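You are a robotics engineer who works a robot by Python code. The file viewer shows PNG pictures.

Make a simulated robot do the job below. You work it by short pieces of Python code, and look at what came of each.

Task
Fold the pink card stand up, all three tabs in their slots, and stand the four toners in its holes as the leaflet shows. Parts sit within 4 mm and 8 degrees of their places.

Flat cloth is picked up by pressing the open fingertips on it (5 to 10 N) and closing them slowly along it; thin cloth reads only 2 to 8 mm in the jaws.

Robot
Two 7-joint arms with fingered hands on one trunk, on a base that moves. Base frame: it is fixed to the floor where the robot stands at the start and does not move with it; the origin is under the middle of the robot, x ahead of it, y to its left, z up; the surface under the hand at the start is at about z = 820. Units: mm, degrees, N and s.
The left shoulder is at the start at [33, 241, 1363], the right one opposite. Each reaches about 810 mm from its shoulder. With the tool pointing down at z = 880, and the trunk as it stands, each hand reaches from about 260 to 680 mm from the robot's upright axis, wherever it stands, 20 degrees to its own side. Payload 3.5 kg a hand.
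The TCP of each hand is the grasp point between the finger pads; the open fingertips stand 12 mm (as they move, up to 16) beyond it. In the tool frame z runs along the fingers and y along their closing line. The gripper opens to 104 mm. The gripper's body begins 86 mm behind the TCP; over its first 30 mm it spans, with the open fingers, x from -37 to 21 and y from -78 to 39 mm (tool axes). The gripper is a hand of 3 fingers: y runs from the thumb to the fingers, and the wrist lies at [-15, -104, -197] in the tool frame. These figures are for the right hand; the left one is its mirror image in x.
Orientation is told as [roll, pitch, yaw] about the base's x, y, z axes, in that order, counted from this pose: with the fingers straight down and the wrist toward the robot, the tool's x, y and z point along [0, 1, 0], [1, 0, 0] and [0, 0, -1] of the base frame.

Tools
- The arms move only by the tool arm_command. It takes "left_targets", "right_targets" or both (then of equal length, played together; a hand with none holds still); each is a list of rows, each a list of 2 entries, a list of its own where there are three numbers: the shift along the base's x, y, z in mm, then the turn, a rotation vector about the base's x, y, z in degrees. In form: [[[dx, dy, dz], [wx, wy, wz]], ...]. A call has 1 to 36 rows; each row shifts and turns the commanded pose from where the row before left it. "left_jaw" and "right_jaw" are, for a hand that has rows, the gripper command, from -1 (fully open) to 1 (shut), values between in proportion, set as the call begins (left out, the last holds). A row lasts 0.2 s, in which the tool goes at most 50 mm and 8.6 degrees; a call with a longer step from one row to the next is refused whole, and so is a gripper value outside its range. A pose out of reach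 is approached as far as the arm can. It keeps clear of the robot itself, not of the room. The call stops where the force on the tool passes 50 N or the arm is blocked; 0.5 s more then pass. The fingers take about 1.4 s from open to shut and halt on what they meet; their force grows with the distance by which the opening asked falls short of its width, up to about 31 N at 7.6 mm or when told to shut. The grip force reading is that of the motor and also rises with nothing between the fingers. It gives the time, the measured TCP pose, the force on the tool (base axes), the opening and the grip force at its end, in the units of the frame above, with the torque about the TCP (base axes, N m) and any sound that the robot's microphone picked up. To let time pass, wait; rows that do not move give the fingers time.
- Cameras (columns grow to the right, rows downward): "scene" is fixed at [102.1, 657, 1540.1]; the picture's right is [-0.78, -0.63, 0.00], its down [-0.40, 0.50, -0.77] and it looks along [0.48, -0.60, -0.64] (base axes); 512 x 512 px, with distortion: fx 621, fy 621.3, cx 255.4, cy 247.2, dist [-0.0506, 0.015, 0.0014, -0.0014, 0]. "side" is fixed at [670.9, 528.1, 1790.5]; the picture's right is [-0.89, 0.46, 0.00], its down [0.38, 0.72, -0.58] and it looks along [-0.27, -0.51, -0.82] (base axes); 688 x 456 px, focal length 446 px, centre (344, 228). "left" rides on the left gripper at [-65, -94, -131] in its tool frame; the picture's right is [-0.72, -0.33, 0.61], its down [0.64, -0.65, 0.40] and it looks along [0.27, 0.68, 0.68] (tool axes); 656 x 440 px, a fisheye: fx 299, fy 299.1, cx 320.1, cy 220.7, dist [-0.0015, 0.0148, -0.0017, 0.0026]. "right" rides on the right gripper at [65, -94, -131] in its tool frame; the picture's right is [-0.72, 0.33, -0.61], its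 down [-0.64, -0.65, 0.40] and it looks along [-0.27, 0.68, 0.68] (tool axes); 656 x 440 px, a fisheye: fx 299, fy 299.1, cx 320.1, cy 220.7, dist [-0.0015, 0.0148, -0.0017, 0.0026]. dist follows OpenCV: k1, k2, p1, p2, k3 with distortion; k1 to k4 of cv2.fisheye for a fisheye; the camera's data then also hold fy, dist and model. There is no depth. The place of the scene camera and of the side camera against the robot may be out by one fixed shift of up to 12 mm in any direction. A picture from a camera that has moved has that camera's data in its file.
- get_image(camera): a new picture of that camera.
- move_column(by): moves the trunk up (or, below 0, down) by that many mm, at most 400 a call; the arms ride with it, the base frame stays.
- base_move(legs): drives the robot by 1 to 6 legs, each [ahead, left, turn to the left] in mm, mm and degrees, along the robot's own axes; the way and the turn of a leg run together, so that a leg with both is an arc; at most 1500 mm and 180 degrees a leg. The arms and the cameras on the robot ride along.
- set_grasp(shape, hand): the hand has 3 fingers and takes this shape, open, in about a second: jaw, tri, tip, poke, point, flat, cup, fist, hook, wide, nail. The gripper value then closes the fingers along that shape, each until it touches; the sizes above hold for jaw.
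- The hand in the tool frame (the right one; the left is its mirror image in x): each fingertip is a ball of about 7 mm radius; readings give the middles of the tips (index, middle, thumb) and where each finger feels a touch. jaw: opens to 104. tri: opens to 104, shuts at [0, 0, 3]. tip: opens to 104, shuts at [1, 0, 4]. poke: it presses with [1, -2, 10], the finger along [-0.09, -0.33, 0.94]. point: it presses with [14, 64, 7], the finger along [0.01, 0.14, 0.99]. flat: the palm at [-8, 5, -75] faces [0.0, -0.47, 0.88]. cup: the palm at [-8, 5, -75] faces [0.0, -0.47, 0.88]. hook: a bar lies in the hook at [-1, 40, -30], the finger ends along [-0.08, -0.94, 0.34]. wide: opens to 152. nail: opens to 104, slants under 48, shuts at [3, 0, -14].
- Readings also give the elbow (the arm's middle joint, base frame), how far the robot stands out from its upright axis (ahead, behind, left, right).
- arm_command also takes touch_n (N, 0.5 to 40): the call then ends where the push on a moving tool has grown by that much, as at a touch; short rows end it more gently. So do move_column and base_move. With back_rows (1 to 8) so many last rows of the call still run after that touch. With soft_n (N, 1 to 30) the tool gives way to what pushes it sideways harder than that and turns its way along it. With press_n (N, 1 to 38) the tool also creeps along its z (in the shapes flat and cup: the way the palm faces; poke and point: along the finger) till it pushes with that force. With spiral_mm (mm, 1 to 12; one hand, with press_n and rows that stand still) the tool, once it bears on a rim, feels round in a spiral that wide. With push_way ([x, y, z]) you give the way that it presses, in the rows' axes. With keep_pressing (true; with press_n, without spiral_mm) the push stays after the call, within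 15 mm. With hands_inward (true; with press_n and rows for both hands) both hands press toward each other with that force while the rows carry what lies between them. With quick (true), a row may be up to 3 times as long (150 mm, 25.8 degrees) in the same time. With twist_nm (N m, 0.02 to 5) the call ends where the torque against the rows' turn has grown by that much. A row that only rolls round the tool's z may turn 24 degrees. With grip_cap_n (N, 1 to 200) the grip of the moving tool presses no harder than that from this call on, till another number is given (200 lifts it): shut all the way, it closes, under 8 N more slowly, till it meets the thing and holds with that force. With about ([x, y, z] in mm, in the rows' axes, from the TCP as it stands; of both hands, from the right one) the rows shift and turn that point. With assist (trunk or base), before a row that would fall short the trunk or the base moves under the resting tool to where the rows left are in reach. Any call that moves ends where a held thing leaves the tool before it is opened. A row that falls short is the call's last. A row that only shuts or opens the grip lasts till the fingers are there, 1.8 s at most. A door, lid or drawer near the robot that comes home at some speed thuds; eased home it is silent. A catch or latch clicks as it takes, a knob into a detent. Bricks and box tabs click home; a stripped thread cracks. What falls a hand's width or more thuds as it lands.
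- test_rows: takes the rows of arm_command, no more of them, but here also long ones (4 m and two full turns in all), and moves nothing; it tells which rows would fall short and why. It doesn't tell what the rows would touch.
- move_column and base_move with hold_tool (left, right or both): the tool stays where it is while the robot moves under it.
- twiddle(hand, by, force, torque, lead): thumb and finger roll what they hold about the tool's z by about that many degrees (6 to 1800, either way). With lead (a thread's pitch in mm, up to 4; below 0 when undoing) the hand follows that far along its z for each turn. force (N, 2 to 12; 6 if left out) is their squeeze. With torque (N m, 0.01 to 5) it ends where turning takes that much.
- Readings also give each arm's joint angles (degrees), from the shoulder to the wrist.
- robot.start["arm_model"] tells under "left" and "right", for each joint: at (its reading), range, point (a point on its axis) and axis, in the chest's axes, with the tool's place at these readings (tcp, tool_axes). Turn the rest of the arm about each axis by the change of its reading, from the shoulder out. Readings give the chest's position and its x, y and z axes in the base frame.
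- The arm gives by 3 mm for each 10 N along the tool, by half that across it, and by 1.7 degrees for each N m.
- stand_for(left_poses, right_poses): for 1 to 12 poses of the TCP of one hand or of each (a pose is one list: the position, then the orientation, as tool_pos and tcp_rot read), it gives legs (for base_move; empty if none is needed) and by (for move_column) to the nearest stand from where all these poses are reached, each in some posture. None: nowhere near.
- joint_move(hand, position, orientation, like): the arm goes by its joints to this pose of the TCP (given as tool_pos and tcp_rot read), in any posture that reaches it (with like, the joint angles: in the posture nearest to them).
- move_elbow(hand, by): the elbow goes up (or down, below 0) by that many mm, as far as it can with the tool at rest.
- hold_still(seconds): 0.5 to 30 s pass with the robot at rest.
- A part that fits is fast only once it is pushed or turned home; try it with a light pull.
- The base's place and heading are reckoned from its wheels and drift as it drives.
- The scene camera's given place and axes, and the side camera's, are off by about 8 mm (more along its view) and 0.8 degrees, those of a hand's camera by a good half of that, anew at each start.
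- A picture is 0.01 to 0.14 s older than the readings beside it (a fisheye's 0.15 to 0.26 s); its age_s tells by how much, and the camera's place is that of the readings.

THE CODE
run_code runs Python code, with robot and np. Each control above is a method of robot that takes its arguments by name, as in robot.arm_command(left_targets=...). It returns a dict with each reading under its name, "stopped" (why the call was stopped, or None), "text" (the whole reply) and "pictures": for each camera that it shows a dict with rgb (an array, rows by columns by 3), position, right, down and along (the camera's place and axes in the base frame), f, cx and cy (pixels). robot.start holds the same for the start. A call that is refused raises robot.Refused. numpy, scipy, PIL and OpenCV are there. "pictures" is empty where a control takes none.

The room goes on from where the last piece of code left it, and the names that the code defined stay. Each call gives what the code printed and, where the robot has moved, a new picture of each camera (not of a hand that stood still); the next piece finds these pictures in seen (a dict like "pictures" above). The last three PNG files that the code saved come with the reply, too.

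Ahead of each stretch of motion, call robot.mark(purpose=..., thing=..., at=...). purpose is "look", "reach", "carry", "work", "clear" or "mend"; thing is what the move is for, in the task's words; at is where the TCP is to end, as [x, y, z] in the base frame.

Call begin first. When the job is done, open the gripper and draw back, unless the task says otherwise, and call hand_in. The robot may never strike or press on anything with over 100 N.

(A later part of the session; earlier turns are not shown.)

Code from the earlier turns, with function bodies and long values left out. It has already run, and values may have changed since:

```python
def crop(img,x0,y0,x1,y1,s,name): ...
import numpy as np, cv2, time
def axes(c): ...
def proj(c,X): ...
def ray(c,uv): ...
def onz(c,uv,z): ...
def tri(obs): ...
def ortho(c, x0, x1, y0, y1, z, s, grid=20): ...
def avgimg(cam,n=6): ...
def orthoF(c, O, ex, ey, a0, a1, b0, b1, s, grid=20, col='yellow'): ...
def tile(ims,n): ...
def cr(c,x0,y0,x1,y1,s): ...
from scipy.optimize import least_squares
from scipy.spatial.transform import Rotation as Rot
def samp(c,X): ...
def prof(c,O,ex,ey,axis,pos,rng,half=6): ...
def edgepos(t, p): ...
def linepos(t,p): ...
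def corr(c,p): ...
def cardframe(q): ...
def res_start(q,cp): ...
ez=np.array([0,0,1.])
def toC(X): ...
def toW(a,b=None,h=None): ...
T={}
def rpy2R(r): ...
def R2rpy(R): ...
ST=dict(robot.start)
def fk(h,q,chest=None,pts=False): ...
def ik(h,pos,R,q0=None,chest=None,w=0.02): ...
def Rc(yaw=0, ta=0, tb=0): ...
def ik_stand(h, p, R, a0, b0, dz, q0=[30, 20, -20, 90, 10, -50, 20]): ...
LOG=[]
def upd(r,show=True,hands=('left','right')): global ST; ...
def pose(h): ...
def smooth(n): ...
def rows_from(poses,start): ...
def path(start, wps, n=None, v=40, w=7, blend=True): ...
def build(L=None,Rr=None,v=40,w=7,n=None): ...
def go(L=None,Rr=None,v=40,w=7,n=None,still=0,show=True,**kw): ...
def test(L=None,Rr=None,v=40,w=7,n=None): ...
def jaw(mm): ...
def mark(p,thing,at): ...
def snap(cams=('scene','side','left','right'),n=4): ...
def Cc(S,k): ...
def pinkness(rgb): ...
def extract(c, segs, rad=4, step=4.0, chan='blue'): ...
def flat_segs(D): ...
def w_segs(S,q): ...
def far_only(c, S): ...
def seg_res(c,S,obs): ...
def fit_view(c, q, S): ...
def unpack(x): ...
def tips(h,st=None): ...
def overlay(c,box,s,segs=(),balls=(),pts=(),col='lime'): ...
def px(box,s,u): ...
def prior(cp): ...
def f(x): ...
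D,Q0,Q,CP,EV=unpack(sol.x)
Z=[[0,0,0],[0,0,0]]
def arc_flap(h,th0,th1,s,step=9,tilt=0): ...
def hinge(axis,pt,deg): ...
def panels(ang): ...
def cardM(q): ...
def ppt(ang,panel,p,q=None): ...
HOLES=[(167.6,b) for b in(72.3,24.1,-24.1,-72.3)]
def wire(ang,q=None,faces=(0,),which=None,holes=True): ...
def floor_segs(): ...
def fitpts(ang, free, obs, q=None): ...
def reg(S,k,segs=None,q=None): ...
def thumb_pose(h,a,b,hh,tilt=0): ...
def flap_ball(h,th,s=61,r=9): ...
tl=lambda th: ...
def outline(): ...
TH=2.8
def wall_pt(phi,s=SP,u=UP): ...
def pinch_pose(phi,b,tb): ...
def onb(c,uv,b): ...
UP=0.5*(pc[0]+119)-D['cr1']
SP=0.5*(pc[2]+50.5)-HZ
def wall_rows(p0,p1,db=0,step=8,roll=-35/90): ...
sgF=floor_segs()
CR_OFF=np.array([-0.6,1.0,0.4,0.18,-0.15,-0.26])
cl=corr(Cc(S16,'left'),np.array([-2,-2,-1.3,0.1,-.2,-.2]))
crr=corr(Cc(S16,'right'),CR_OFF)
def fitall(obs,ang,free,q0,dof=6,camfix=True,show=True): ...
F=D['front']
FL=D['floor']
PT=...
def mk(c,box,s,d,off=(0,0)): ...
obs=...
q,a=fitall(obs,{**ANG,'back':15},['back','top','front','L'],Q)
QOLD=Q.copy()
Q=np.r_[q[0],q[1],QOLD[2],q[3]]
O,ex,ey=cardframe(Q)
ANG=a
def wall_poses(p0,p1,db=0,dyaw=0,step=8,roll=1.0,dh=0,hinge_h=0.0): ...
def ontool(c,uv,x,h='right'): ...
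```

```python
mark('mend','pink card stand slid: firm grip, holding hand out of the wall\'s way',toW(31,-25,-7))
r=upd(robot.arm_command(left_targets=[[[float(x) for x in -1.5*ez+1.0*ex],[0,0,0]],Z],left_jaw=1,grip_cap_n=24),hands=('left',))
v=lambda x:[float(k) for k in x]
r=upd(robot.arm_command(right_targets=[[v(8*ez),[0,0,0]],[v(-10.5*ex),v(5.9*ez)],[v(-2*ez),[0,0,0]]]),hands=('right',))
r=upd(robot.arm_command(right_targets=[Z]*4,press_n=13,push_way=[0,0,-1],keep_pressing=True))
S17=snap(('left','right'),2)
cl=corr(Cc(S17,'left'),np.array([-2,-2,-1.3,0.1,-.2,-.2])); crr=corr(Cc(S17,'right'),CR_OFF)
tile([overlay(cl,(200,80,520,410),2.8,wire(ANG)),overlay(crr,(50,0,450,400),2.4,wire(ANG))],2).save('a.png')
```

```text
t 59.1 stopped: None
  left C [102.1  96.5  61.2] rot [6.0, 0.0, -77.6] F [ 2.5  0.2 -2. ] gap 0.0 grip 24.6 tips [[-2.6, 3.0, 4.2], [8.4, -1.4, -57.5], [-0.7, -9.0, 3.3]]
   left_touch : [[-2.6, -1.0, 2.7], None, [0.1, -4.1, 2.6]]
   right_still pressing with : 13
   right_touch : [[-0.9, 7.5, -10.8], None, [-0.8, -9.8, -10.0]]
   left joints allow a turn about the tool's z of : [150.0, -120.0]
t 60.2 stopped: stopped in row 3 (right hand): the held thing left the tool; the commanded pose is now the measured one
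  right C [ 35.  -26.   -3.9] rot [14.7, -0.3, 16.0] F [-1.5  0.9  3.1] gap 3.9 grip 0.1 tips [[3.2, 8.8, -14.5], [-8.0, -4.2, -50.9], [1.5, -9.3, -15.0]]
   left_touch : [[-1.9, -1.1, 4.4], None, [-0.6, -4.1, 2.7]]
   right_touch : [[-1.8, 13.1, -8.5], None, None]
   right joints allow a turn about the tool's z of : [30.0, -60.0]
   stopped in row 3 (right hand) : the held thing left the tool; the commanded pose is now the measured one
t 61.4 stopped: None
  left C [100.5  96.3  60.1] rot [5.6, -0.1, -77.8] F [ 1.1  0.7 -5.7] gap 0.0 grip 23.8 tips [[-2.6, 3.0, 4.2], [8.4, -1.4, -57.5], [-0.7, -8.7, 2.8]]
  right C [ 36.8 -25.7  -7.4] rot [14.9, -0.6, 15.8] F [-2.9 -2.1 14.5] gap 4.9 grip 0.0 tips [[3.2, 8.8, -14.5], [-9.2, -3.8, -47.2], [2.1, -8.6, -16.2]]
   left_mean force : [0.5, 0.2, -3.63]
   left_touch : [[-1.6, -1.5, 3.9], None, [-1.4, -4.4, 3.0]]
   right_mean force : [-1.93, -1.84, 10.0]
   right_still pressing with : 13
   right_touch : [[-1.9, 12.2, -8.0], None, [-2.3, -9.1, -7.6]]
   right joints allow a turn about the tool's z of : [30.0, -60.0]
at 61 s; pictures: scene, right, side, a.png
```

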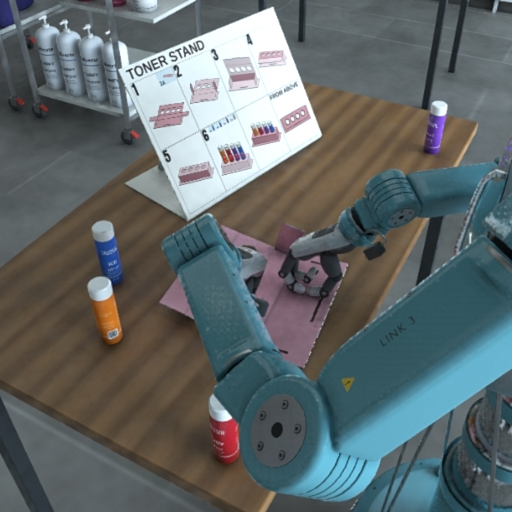

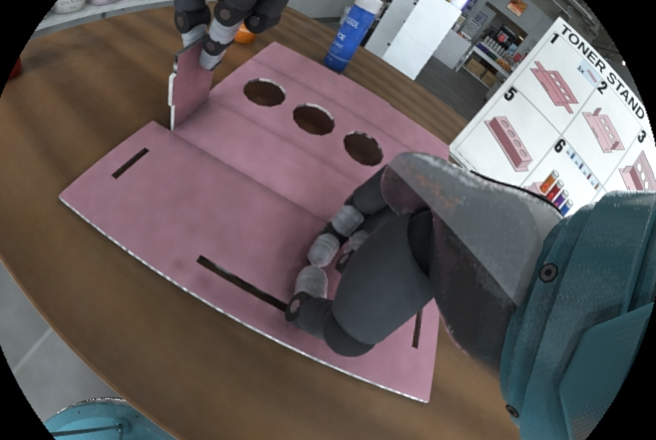

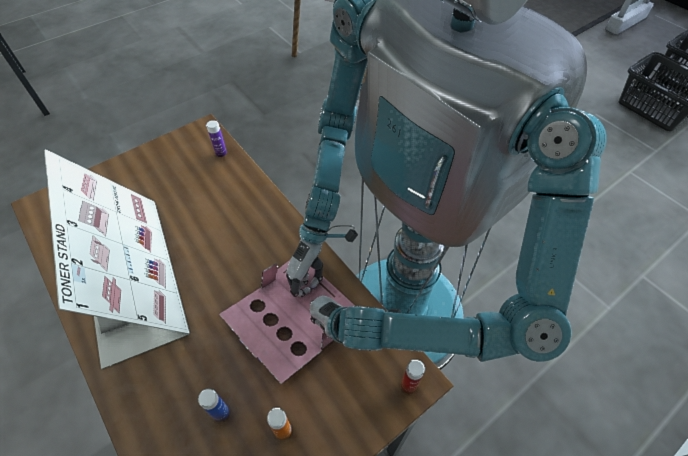

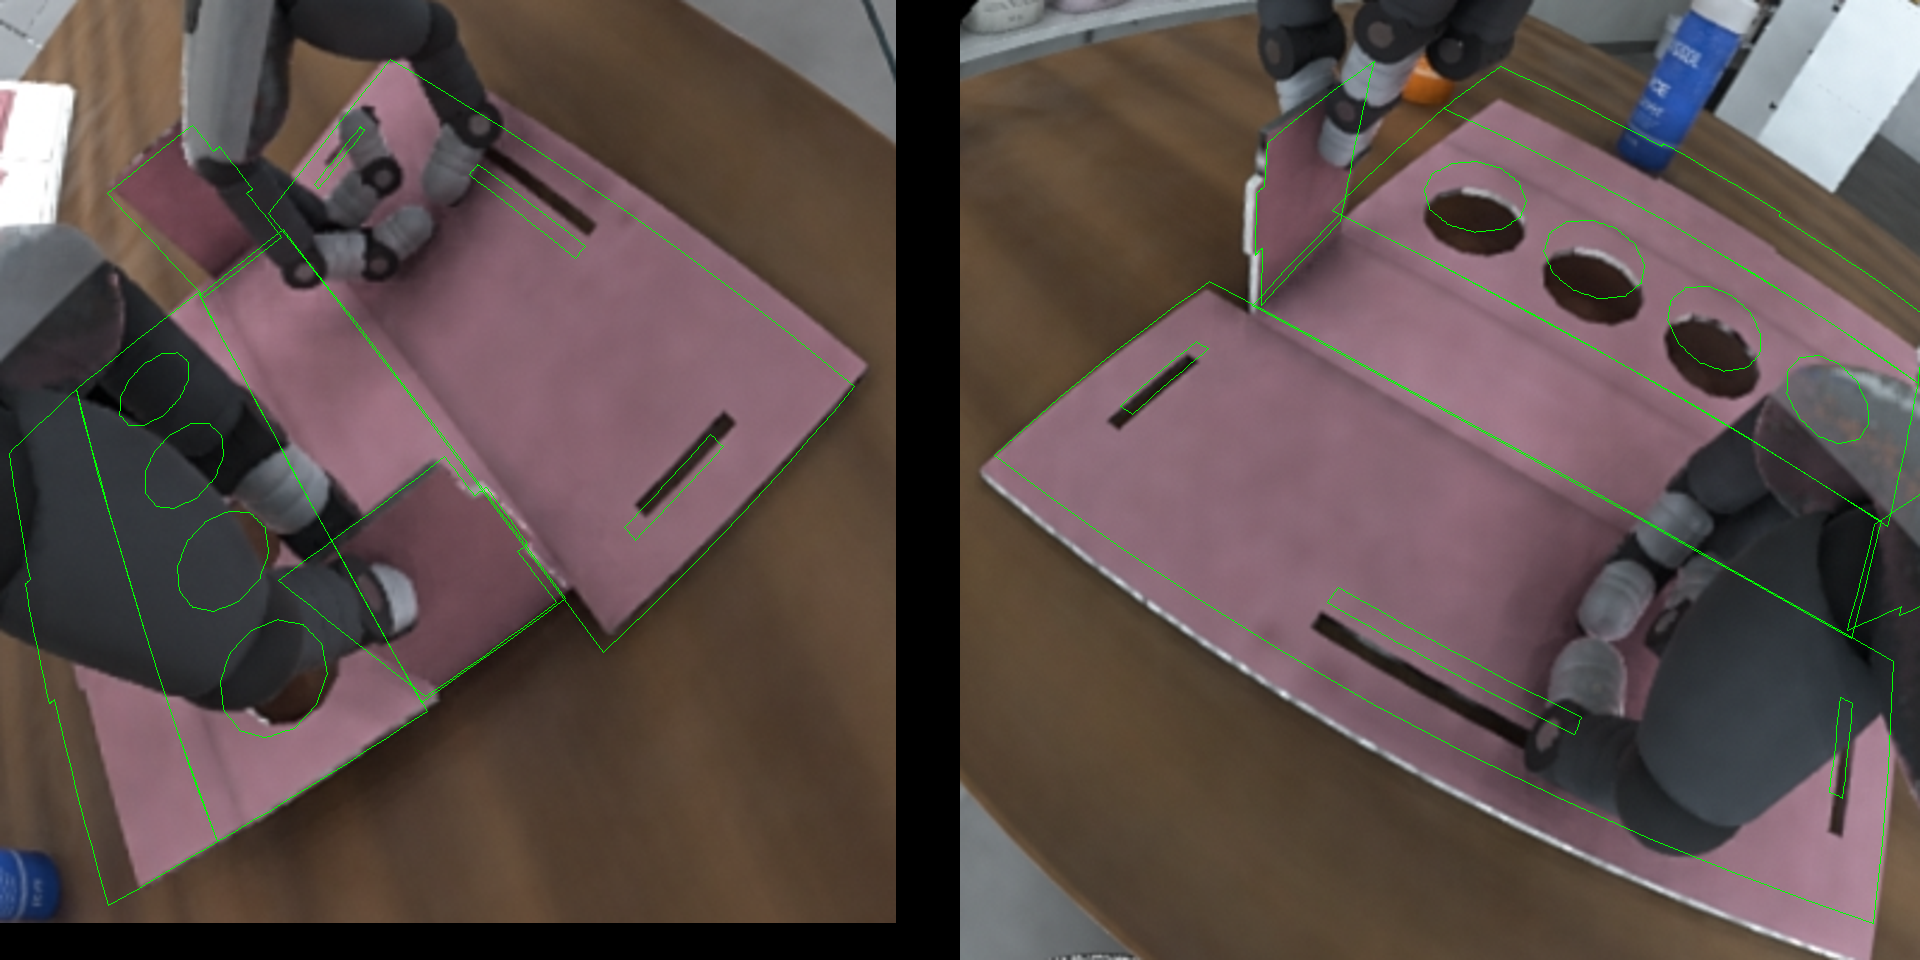

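```python
obs=mk(cl,(200,80),2.8,dict(fl=(867,369),bl=(612,633),sl0=(730,418),sl1=(643,512),sfl=(592,228),farl=(140,886),c2l=(438,701),Ln=(447,455),Rf=(120,170)))+mk(crr,(50,0),2.4,dict(fl=(22,470),bl=(243,288),sl0=(155,423),sl1=(232,358),sfl=(358,620),farl=(538,99),h0=(514,221),h1=(633,286),h2=(751,356),sr0=(876,833),Ln=(303,133)))
q,a=fitall(obs,ANG,['back','top','front','L'],Q)
for k in('fl','fr','bl','br','farl','farr'): print(k,np.round(toC(ppt(a,*PT[k],q)),1))
print('pinch',np.round(toC(ppt(a,'L',(D['cr1']+UP,D['crs']+SP,-1.4),q)),1), 'tips',np.round(toC(tips('left')),1))
for l in LOG[-5:]: print(l['time_s'],np.round(np.array(l['left_force'])@np.array([ex,ey,ez]).T,1),np.round(np.array(l['left_ft_torque'])@np.array([ex,ey,ez]).T,2),l.get('left_mean force'),l['right_force'],l['right_ft_torque'])
tile([overlay(cl,(200,80,520,410),2.8,wire(a,q)),overlay(crr,(50,0,450,400),2.4,wire(a,q))],2).save('a.png')
```

```text
origin C [-8.4  0.   0.5] dyaw -1.5 tilt [-0.1 -0.4] {'back': 13.0, 'top': -4.2, 'front': 5.2, 'L': 95.2, 'R': 92.3} rms 0.96
fl [ -6.  123.4   0.3]
fr [ -12.3 -123.3    0.7]
bl [ 81.3 121.2   0.8]
br [  75.  -125.5    1.3]
farl [239.6 102.1  34.2]
farr [ 234.1 -114.4   34.6]
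pinch [100.6  98.   55.9] tips [[ 98.   93.5  55.7]
 [103.4  97.5 118.1]
 [101.  105.   57.2]]
56.6 [-0.8  0.5  0.8] [ 0.05 -0.03  0.02] [0.02, 0.07, -0.04] [-1.7, -2.3, 13.7] [-0.05, -0.02, -0.03]
58.2 [ 4.2  1.5 -3.6] [ 0.03 -0.07 -0.01] [2.48, 1.63, -3.61] [-4.2, -1.0, 13.3] [-0.05, 0.01, -0.05]
59.1 [ 2.5  0.2 -2. ] [-0.02 -0.02  0.  ] None [-4.7, -0.2, 13.0] [-0.04, 0.04, -0.02]
60.2 [ 0.6  0.6 -0.6] [-0.03  0.02  0.04] None [-1.7, 0.4, 3.1] [0.0, -0.05, 0.02]
61.4 [ 1.1  0.7 -5.7] [-0.03  0.03  0.03] [0.5, 0.2, -3.63] [-2.1, -2.9, 14.5] [-0.02, 0.0, 0.01]
at 61 s; pictures: a.png
```

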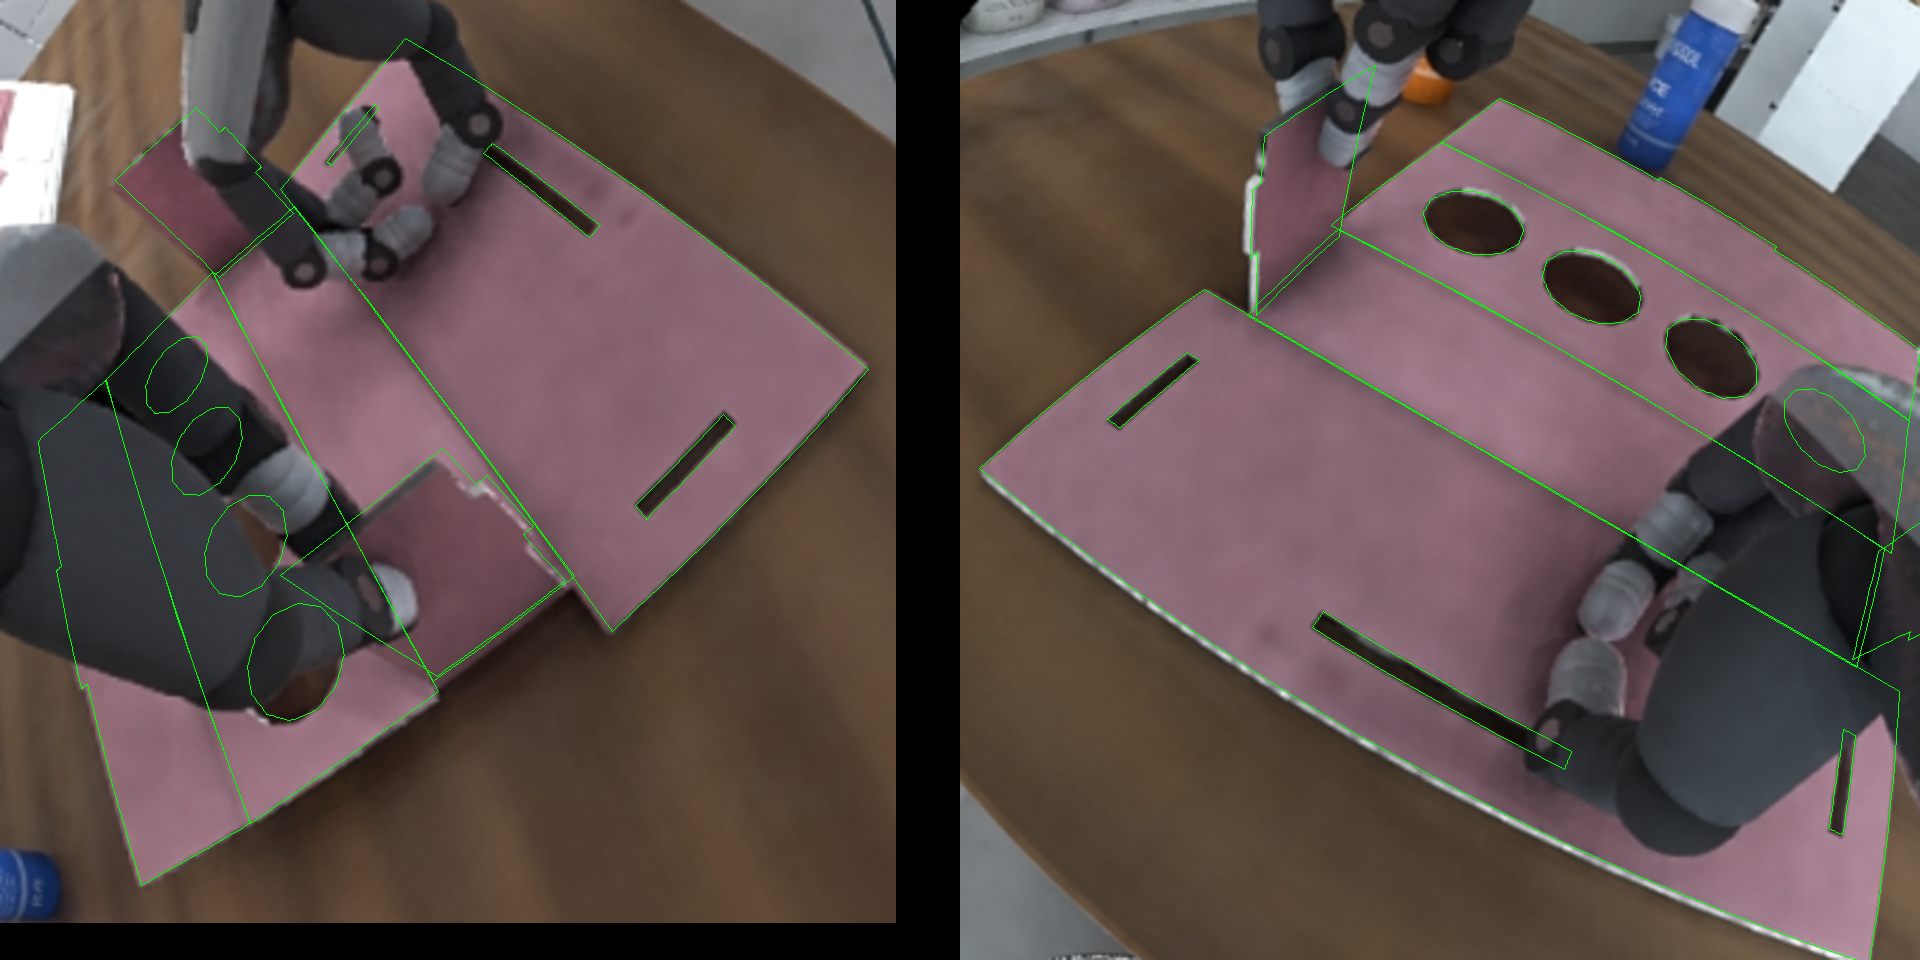

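```python
Q=np.r_[q[0],q[1],QOLD[2],q[3]]; O,ex,ey=cardframe(Q); ANG={**a,'back':12,'top':0,'front':0}
r=upd(robot.hold_still(seconds=1.0))
M=np.array([ex,ey,ez]).T
print(np.round(np.array(r['left_force'])@M,2),np.array(r['left_ft_torque'])@M, np.round(toC(tips('left')),1)); print(r['text'])
```

```text
t 62.4 stopped: None
  left C [106.5  99.   60.1] rot [5.6, -0.1, -77.8] F [ 1.   0.  -5.9] gap 0.0 grip 24.3 tips [[-2.6, 3.0, 4.2], [8.4, -1.4, -57.5], [-0.7, -8.7, 2.8]]
  right C [ 46.1 -24.6  -7. ] rot [14.9, -0.7, 15.9] F [-2.4 -1.8 13.5] gap 3.6 grip 0.0 tips [[2.7, 9.2, -13.3], [-9.2, -3.8, -47.2], [2.5, -8.3, -14.7]]
   left_mean force : [0.54, 0.18, -4.93]
   left_touch : [[-2.2, -1.3, 4.1], None, [-1.3, -3.8, 3.3]]
   right_mean force : [-1.77, -1.92, 13.69]
   right_still pressing with : 13
   right_touch : [[-2.1, 11.5, -7.4], None, [-1.5, -6.4, -7.9]]
[ 1.04  0.   -5.9 ] [-0.0450527  0.02388   -0.02     ] [[104.1  96.2  55.7]
 [109.3 100.3 118.1]
 [106.7 107.7  57.2]]
time_s: 62.4
left_tool_pos: [522.7, 173.0, 882.4]
left_tcp_rot: [5.6, -0.1, -77.8]
left_force: [1.0, 0.3, -5.9]
left_mean force: [0.54, 0.18, -4.93]
left_ft_torque: [-0.05, 0.01, -0.02]
left_finger_gap: 0.0
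left_grasp_force: 24.3
left_shape: tip
left_fingertips: [[-2.6, 3.0, 4.2], [8.4, -1.4, -57.5], [-0.7, -8.7, 2.8]]
left_touch: [[-2.2, -1.3, 4.1], -, [-1.3, -3.8, 3.3]]
left_joint angles: [37.0, 32.5, -51.9, 93.9, 70.2, -63.1, -53.3]
left_elbow: [249.0, 406.2, 1089.6]
right_tool_pos: [500.2, 37.3, 815.3]
right_tcp_rot: [14.9, -0.7, 15.9]
right_force: [-1.8, -2.4, 13.5]
right_mean force: [-1.77, -1.92, 13.69]
right_still pressing with: 13
right_ft_torque: [-0.03, -0.04, -0.06]
right_finger_gap: 3.6
right_grasp_force: 0.0
right_shape: nail
right_fingertips: [[2.7, 9.2, -13.3], [-9.2, -3.8, -47.2], [2.5, -8.3, -14.7]]
right_touch: [[-2.1, 11.5, -7.4], -, [-1.5, -6.4, -7.9]]
right_joint angles: [4.2, 14.1, -43.1, 104.3, -6.3, -58.1, 50.5]
right_elbow: [261.0, -286.4, 1005.2]
trunk travel left (down, up): [-398.0, 356.0]
robot x, y, heading: [128.7, -8.3, 12.3]
stands out: [472.0, 240.0, 461.0, 362.0]
chest position: [151.9, -8.0, 1304.5]
chest axes: [[0.9751, 0.213, -0.0618], [-0.2135, 0.977, 0.0], [0.0604, 0.0132, 0.9981]]
at 62 s; pictures: scene, side
```

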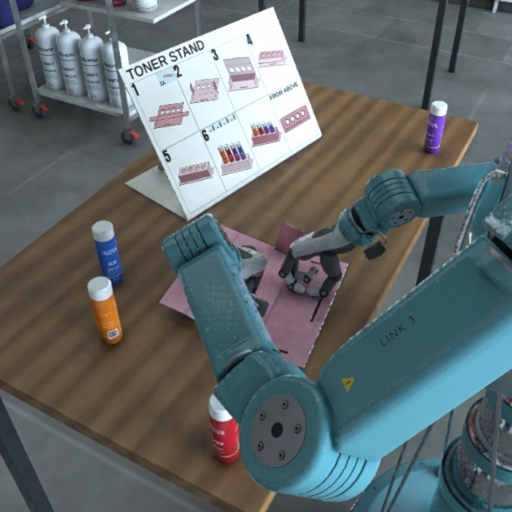

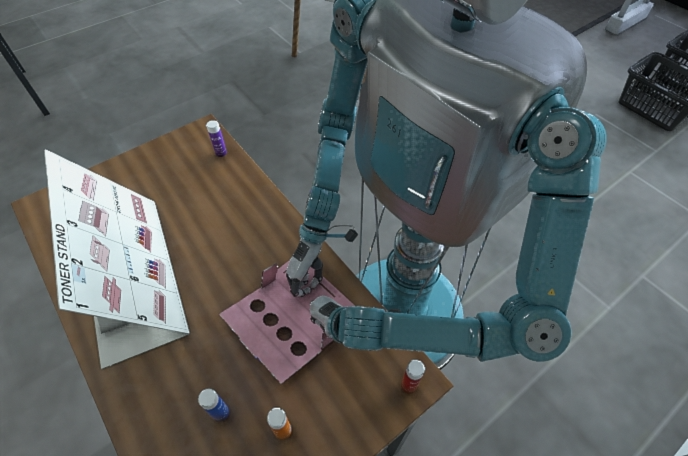

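```python
Lp=wall_poses(12,2,4.5,4.4,step=5,roll=1.0,dh=-2.5); Lrows=rows_from(Lp,pose('left'))
p,R=pose('right'); R2=Rc(0,8)
Rp=[(p+2*ez,R),(p+12*ez,R),(toW(34,-35,8),Rc(0,11)),(toW(27,-43,5),R2),(toW(27,-43,1),R2)]
Rrows=rows_from(Rp,(p,R)); Lrows+=[Z]*(len(Rrows)-len(Lrows))
mark('mend','hold the floor of the stand farther forward',toW(27,-43,-7))
r=upd(robot.arm_command(left_targets=Lrows,right_targets=Rrows,right_jaw=jaw(8)))
if r['stopped'] is None:
    r=upd(robot.arm_command(right_targets=[Z]*5,press_n=24,push_way=[0,0,-1],keep_pressing=True))
S18=snap(('left','right'),2)
cl=corr(Cc(S18,'left'),np.array([-2,-2,-1.3,0.1,-.2,-.2])); crr=corr(Cc(S18,'right'),CR_OFF); ANG.update(back=2,L=90)
tile([overlay(cl,(200,80,520,410),2.8,wire(ANG)),overlay(crr,(50,0,450,400),2.4,wire(ANG))],2).save('a.png')
```

```text
t 63.9 stopped: None
  left C [117.7 103.8  55.4] rot [-4.1, -0.1, -73.1] F [ 1.1 -0.9  0.7] gap 0.0 grip 23.9 tips [[-2.6, 3.0, 4.2], [8.8, -2.6, -58.6], [0.3, -7.9, 3.3]]
  right C [ 25.2 -42.9  -3.5] rot [8.0, 0.5, 17.0] F [ 0.3 -0.4 -1.2] gap 10.7 grip 0.0 tips [[2.7, 11.6, -13.1], [-9.2, -3.8, -47.2], [3.3, -12.0, -15.2]]
   left_touch : [[-2.1, -0.9, 4.0], None, [0.4, -3.7, 3.0]]
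   left joints allow a turn about the tool's z of : [120.0, -150.0]
   right joints allow a turn about the tool's z of : [30.0, -240.0]
t 65.4 stopped: None
  left C [117.  103.1  56.1] rot [-4.0, -0.1, -73.1] F [ 1.8 -0.5  2.7] gap 0.0 grip 24.0 tips [[-2.6, 3.0, 4.2], [8.8, -2.6, -58.6], [0.3, -7.9, 3.3]]
  right C [ 28.3 -42.  -10.6] rot [8.6, -0.7, 17.0] F [-2.8 -2.4 22.9] gap 7.3 grip 1.6 tips [[4.1, 6.4, -18.2], [-7.7, -4.4, -54.7], [3.1, -6.3, -18.7]]
   left_mean force : [1.4, 0.1, 2.28]
   left_touch : [[-2.3, -0.8, 4.2], None, [-0.3, -4.1, 3.4]]
   right_mean force : [-0.6, -1.73, 14.78]
   right_still pressing with : 24
   right_touch : [[1.2, 21.9, -12.7], None, [-0.9, -6.7, -12.6]]
   right joints allow a turn about the tool's z of : [30.0, -240.0]
at 65 s; pictures: scene, right, left, side, a.png
```

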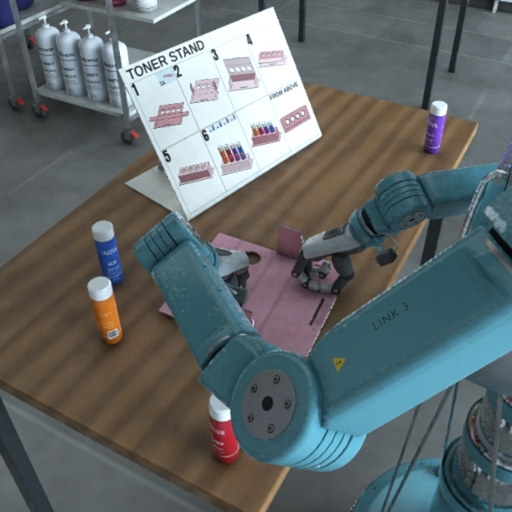

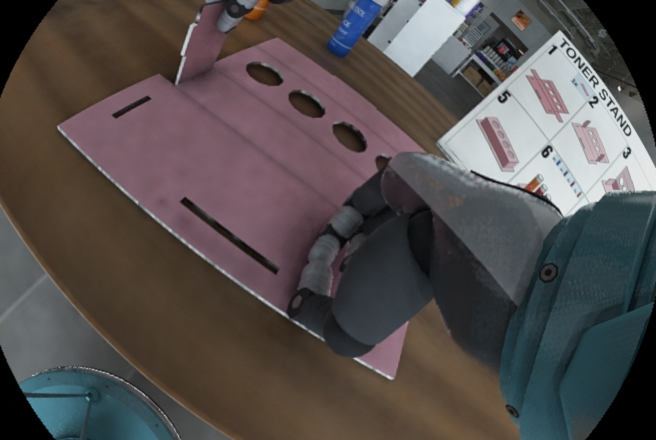

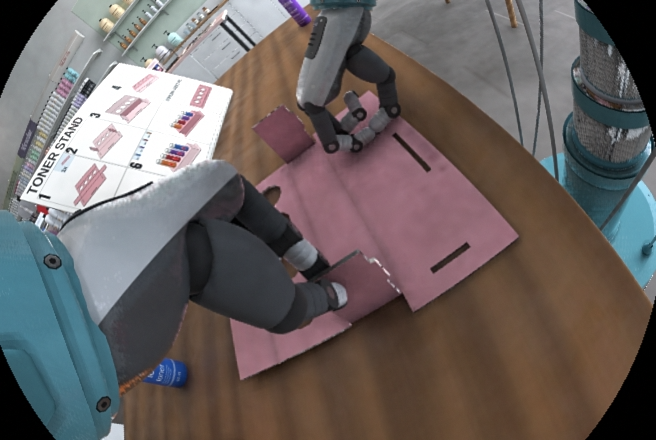

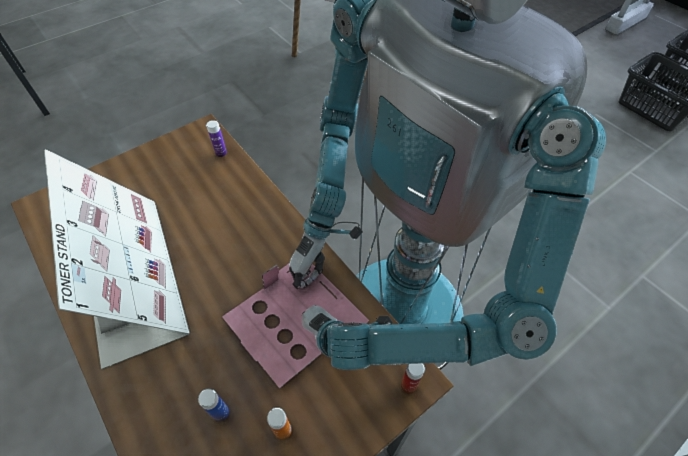

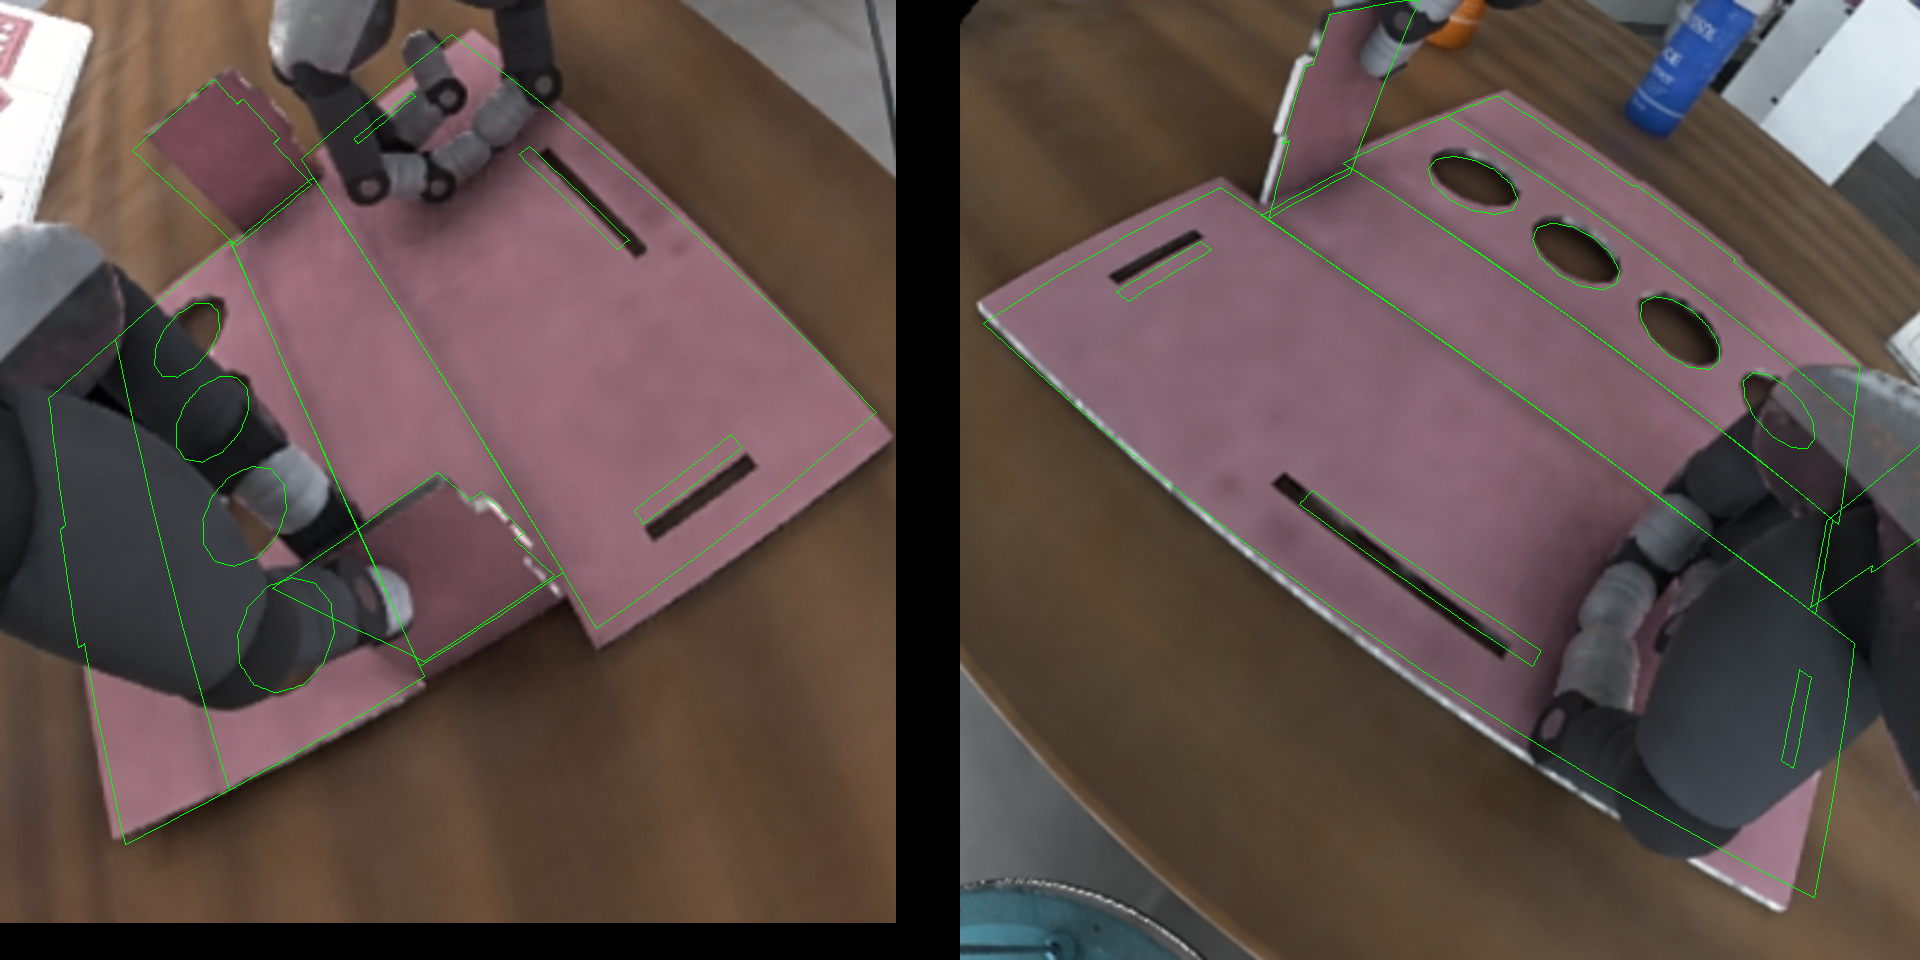

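```python
obs=mk(cl,(200,80),2.8,dict(fl=(891,436),bl=(600,650),sl0=(752,459),sl1=(647,534),sfl=(642,253),farl=(115,837),c2l=(424,685),Ln=(440,478),Rf=(148,135),Rn=(228,70),fr=(472,30)))+mk(crr,(50,0),2.4,dict(fl=(19,301),bl=(262,176),sl0=(153,279),sl1=(240,233),sfl=(319,479),sfr=(547,652),fr=(827,906),farl=(545,90),h0=(512,180),h1=(617,251),h2=(720,329),Ln=(366,8)))
q,a=fitall(obs,ANG,['back','L','R'],Q)
Q=np.r_[q[0],q[1],QOLD[2],q[3]]; O,ex,ey=cardframe(Q); ANG=a
print('pinch',np.round(toC(ppt(a,'L',(D['cr1']+UP,D['crs']+SP,-1.4),q)),1), 'tips',np.round(toC(tips('left')),1),'right',np.round(toC(pose('right')[0]),1),Q)
c2l,c2r=reg(S18,'left',sgF),reg(S18,'right',sgF)
print(onb(c2r,px((50,0),2.4,(425,52)),93), ontool(cl,px((200,80),2.8,(369,187)),13))
tile([overlay(c2l,(200,80,520,410),2.8,wire(a)),overlay(c2r,(50,0,450,400),2.4,wire(a))],2).save('a.png')
```

```text
origin C [-2.3  7.5  0.7] dyaw -2.0 tilt [0.3 0.2] {'back': 3.2, 'top': 0, 'front': 0, 'L': 92.9, 'R': 91.3} rms 0.92
pinch [116.3 102.3  51.4] tips [[113.   96.7  52.1]
 [128.6 103.1 113.9]
 [115.6 107.7  52.8]] right [ 32.3 -48.4 -10.6] [444.62535222  54.22929927 822.29700877  14.56605541]
left 91 [-1.44 -0.79  1.29 -0.06 -0.14  0.01] 0.05
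right 99 [-0.2   1.37 -0.02  0.2   0.   -0.06] 0.06
[106.79639625  93.          55.53773042] (array([ 13. ,  40.1, -36.9]), array([ 71.6, -39.4,  28.4]))
at 65 s; pictures: a.png
```

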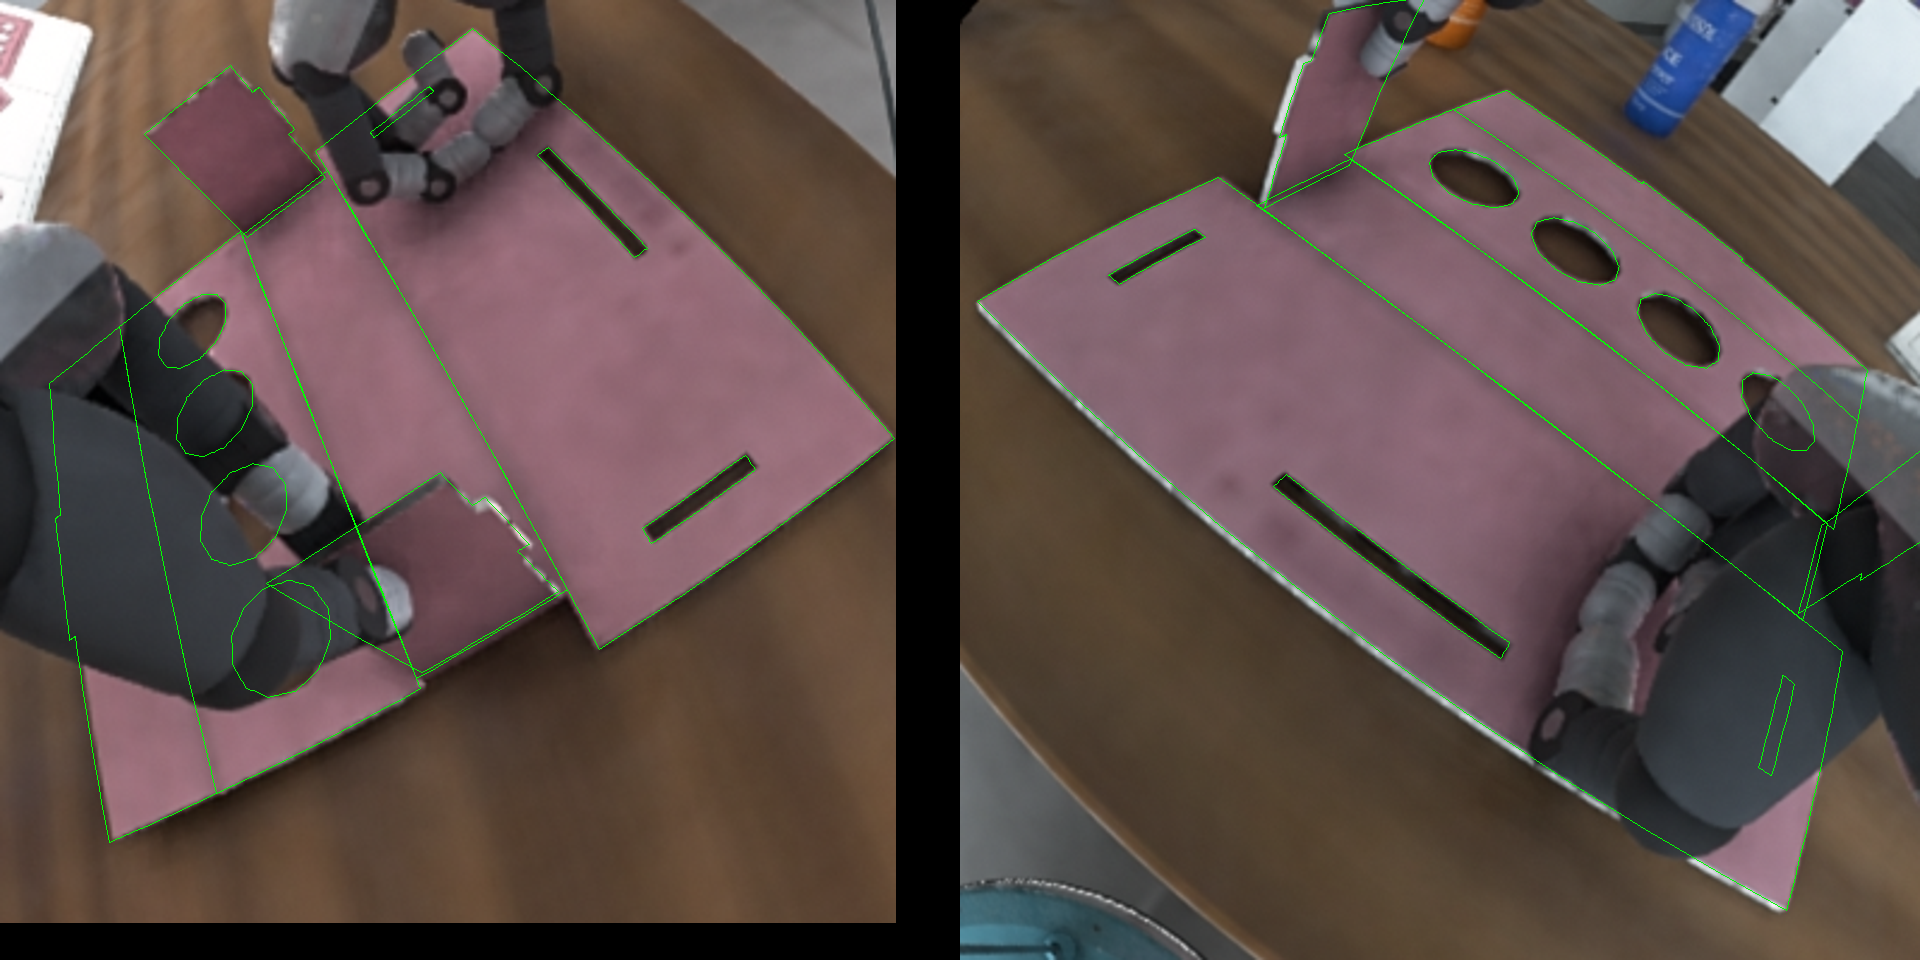

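```python
B=[(x,7) for x in tips('left')]
tile([overlay(c2l,(280,230,400,340),7,wire(a,faces=(0,-TH),which=['L']),B),overlay(c2r,(165,0,285,110),7,wire(a,faces=(0,-TH),which=['L']),B)],2).save('a.png')
print(np.round(toC(c2l['position']),1),np.round(toC(Cc(S18,'left')['position']),1))
# tips seen through the registered left camera
def tips_via(c,h):
    c0=Cc({h:S18[h]},h) if False else None
def tool_via(creg,h,cp=None):
    # tool pose implied by a card-registered hand camera
    s=-1 if h=='left' else 1
    Rct=np.array([[-0.7195,0.3255*s,-0.6135*s],[-0.641*s,-0.652,0.405],[-0.2685*s,0.685,0.677]]); u,_,vt=np.linalg.svd(Rct); Rct=u@vt
    c=corr(dict(position=np.array([65.*s,-94,-131]),right=Rct[0],down=Rct[1],along=Rct[2]),CP[h] if cp is None else cp)
    Rt=axes(creg).T@axes(c); return creg['position']-Rt@c['position'],Rt
p,R=tool_via(c2l,'left'); print(np.round(toC(p),1),np.round(R2rpy(R),1),np.round(toC(p+np.array(ST['left_fingertips'])@R.T),1))
```

```text
[ 52.2 190.6 193.1] [ 51.2 192.4 192.8]
[114.8  99.5  55.9] [ -4.2   0.1 -73.4] [[112.   96.4  51.9]
 [127.7 102.4 113.7]
 [114.6 107.4  52.6]]
at 65 s; pictures: a.png
```

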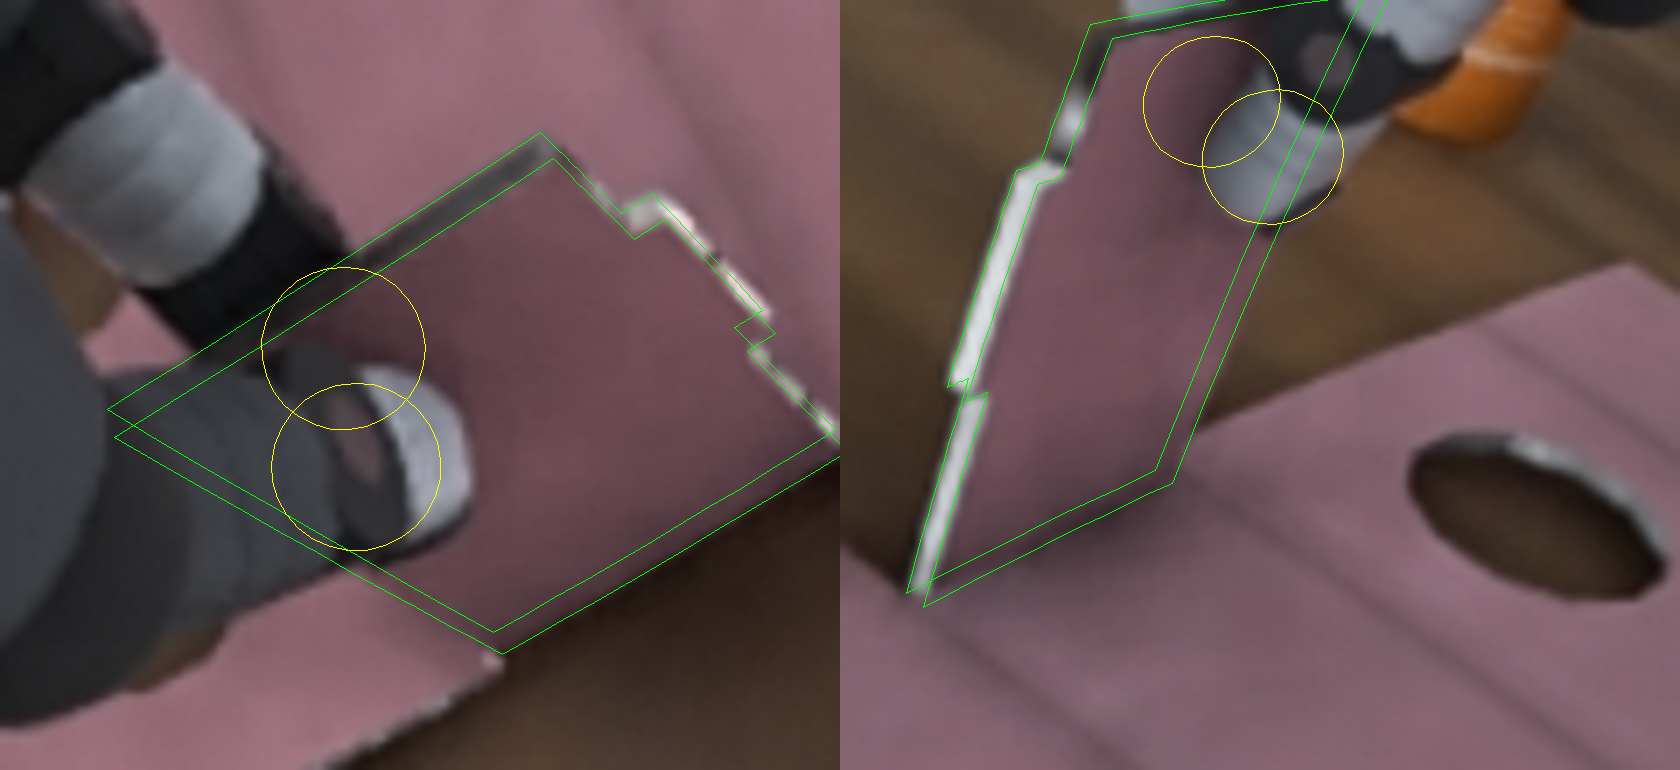

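```python
UP,SP=29.7,51.8
def rad_tan(phi):
    M=np.array([ex,ey,ez]).T; f=np.array(ST.get('left_mean force',ST['left_force']))@M
    t=np.radians(phi)+np.arctan2(SP,UP); print('on the hand: radial out',round(f[0]*np.cos(t)+f[2]*np.sin(t),1),'against the fold',round(f[0]*np.sin(t)-f[2]*np.cos(t),1),'b',round(f[1],1),'torque',np.round(np.array(ST['left_ft_torque'])@M,2))
def look(ang,name='a.png',bl=(200,60,540,400),br=(30,0,430,340),n=1,faces=(0,)):
    global cl,crr,SS
    SS=snap(('left','right'),n); cl,crr=reg(SS,'left',sgF),reg(SS,'right',sgF)
    tile([overlay(cl,bl,900/(bl[2]-bl[0]),wire(ang,faces=faces)),overlay(crr,br,900/(br[2]-br[0]),wire(ang,faces=faces))],2).save(name)
mark('work','raise the back wall by the left flap',toW(35,102,32))
r=upd(robot.arm_command(left_targets=rows_from(wall_poses(3.2,40,2.6,-2.3,step=7.5,roll=0.75),pose('left'))+[Z]*2,left_jaw=1,grip_cap_n=14)); rad_tan(40)
look({**ANG,'back':40,'L':90})
```

```text
t 67.1 stopped: None
  left C [ 77.6 101.7  62.1] rot [23.7, -0.2, -75.6] F [4.7 0.7 4. ] gap 0.0 grip 13.7 tips [[-2.6, 3.0, 4.2], [8.8, -2.6, -58.6], [-0.1, -9.7, 3.0]]
  right C [ 32.1 -48.1 -10.6] rot [8.6, -0.7, 17.0] F [-2.3 -1.4 24.1] gap 7.3 grip 0.4 tips [[4.6, 5.9, -17.9], [-8.4, -4.0, -49.2], [2.9, -8.3, -18.4]]
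   left_mean force : [4.64, 1.48, 3.77]
   left_touch : [[-2.5, -0.5, 4.2], None, [-0.5, -3.2, 2.8]]
   right_mean force : [-2.23, -2.38, 23.55]
   right_still pressing with : 24
   right_touch : [[1.3, 23.1, -11.8], None, [-2.2, -9.1, -11.8]]
   left joints allow a turn about the tool's z of : [220.0, -70.0]
on the hand: radial out 2.9 against the fold 5.5 b 0.3 torque [ 0.01 -0.    0.08]
left 42 [-2.56  0.55 -0.32 -0.36 -0.17 -1.08] 0.06
right 97 [-0.21 -0.2   0.98  0.67 -0.35 -0.87] 0.05
at 67 s; pictures: scene, left, side, a.png
```

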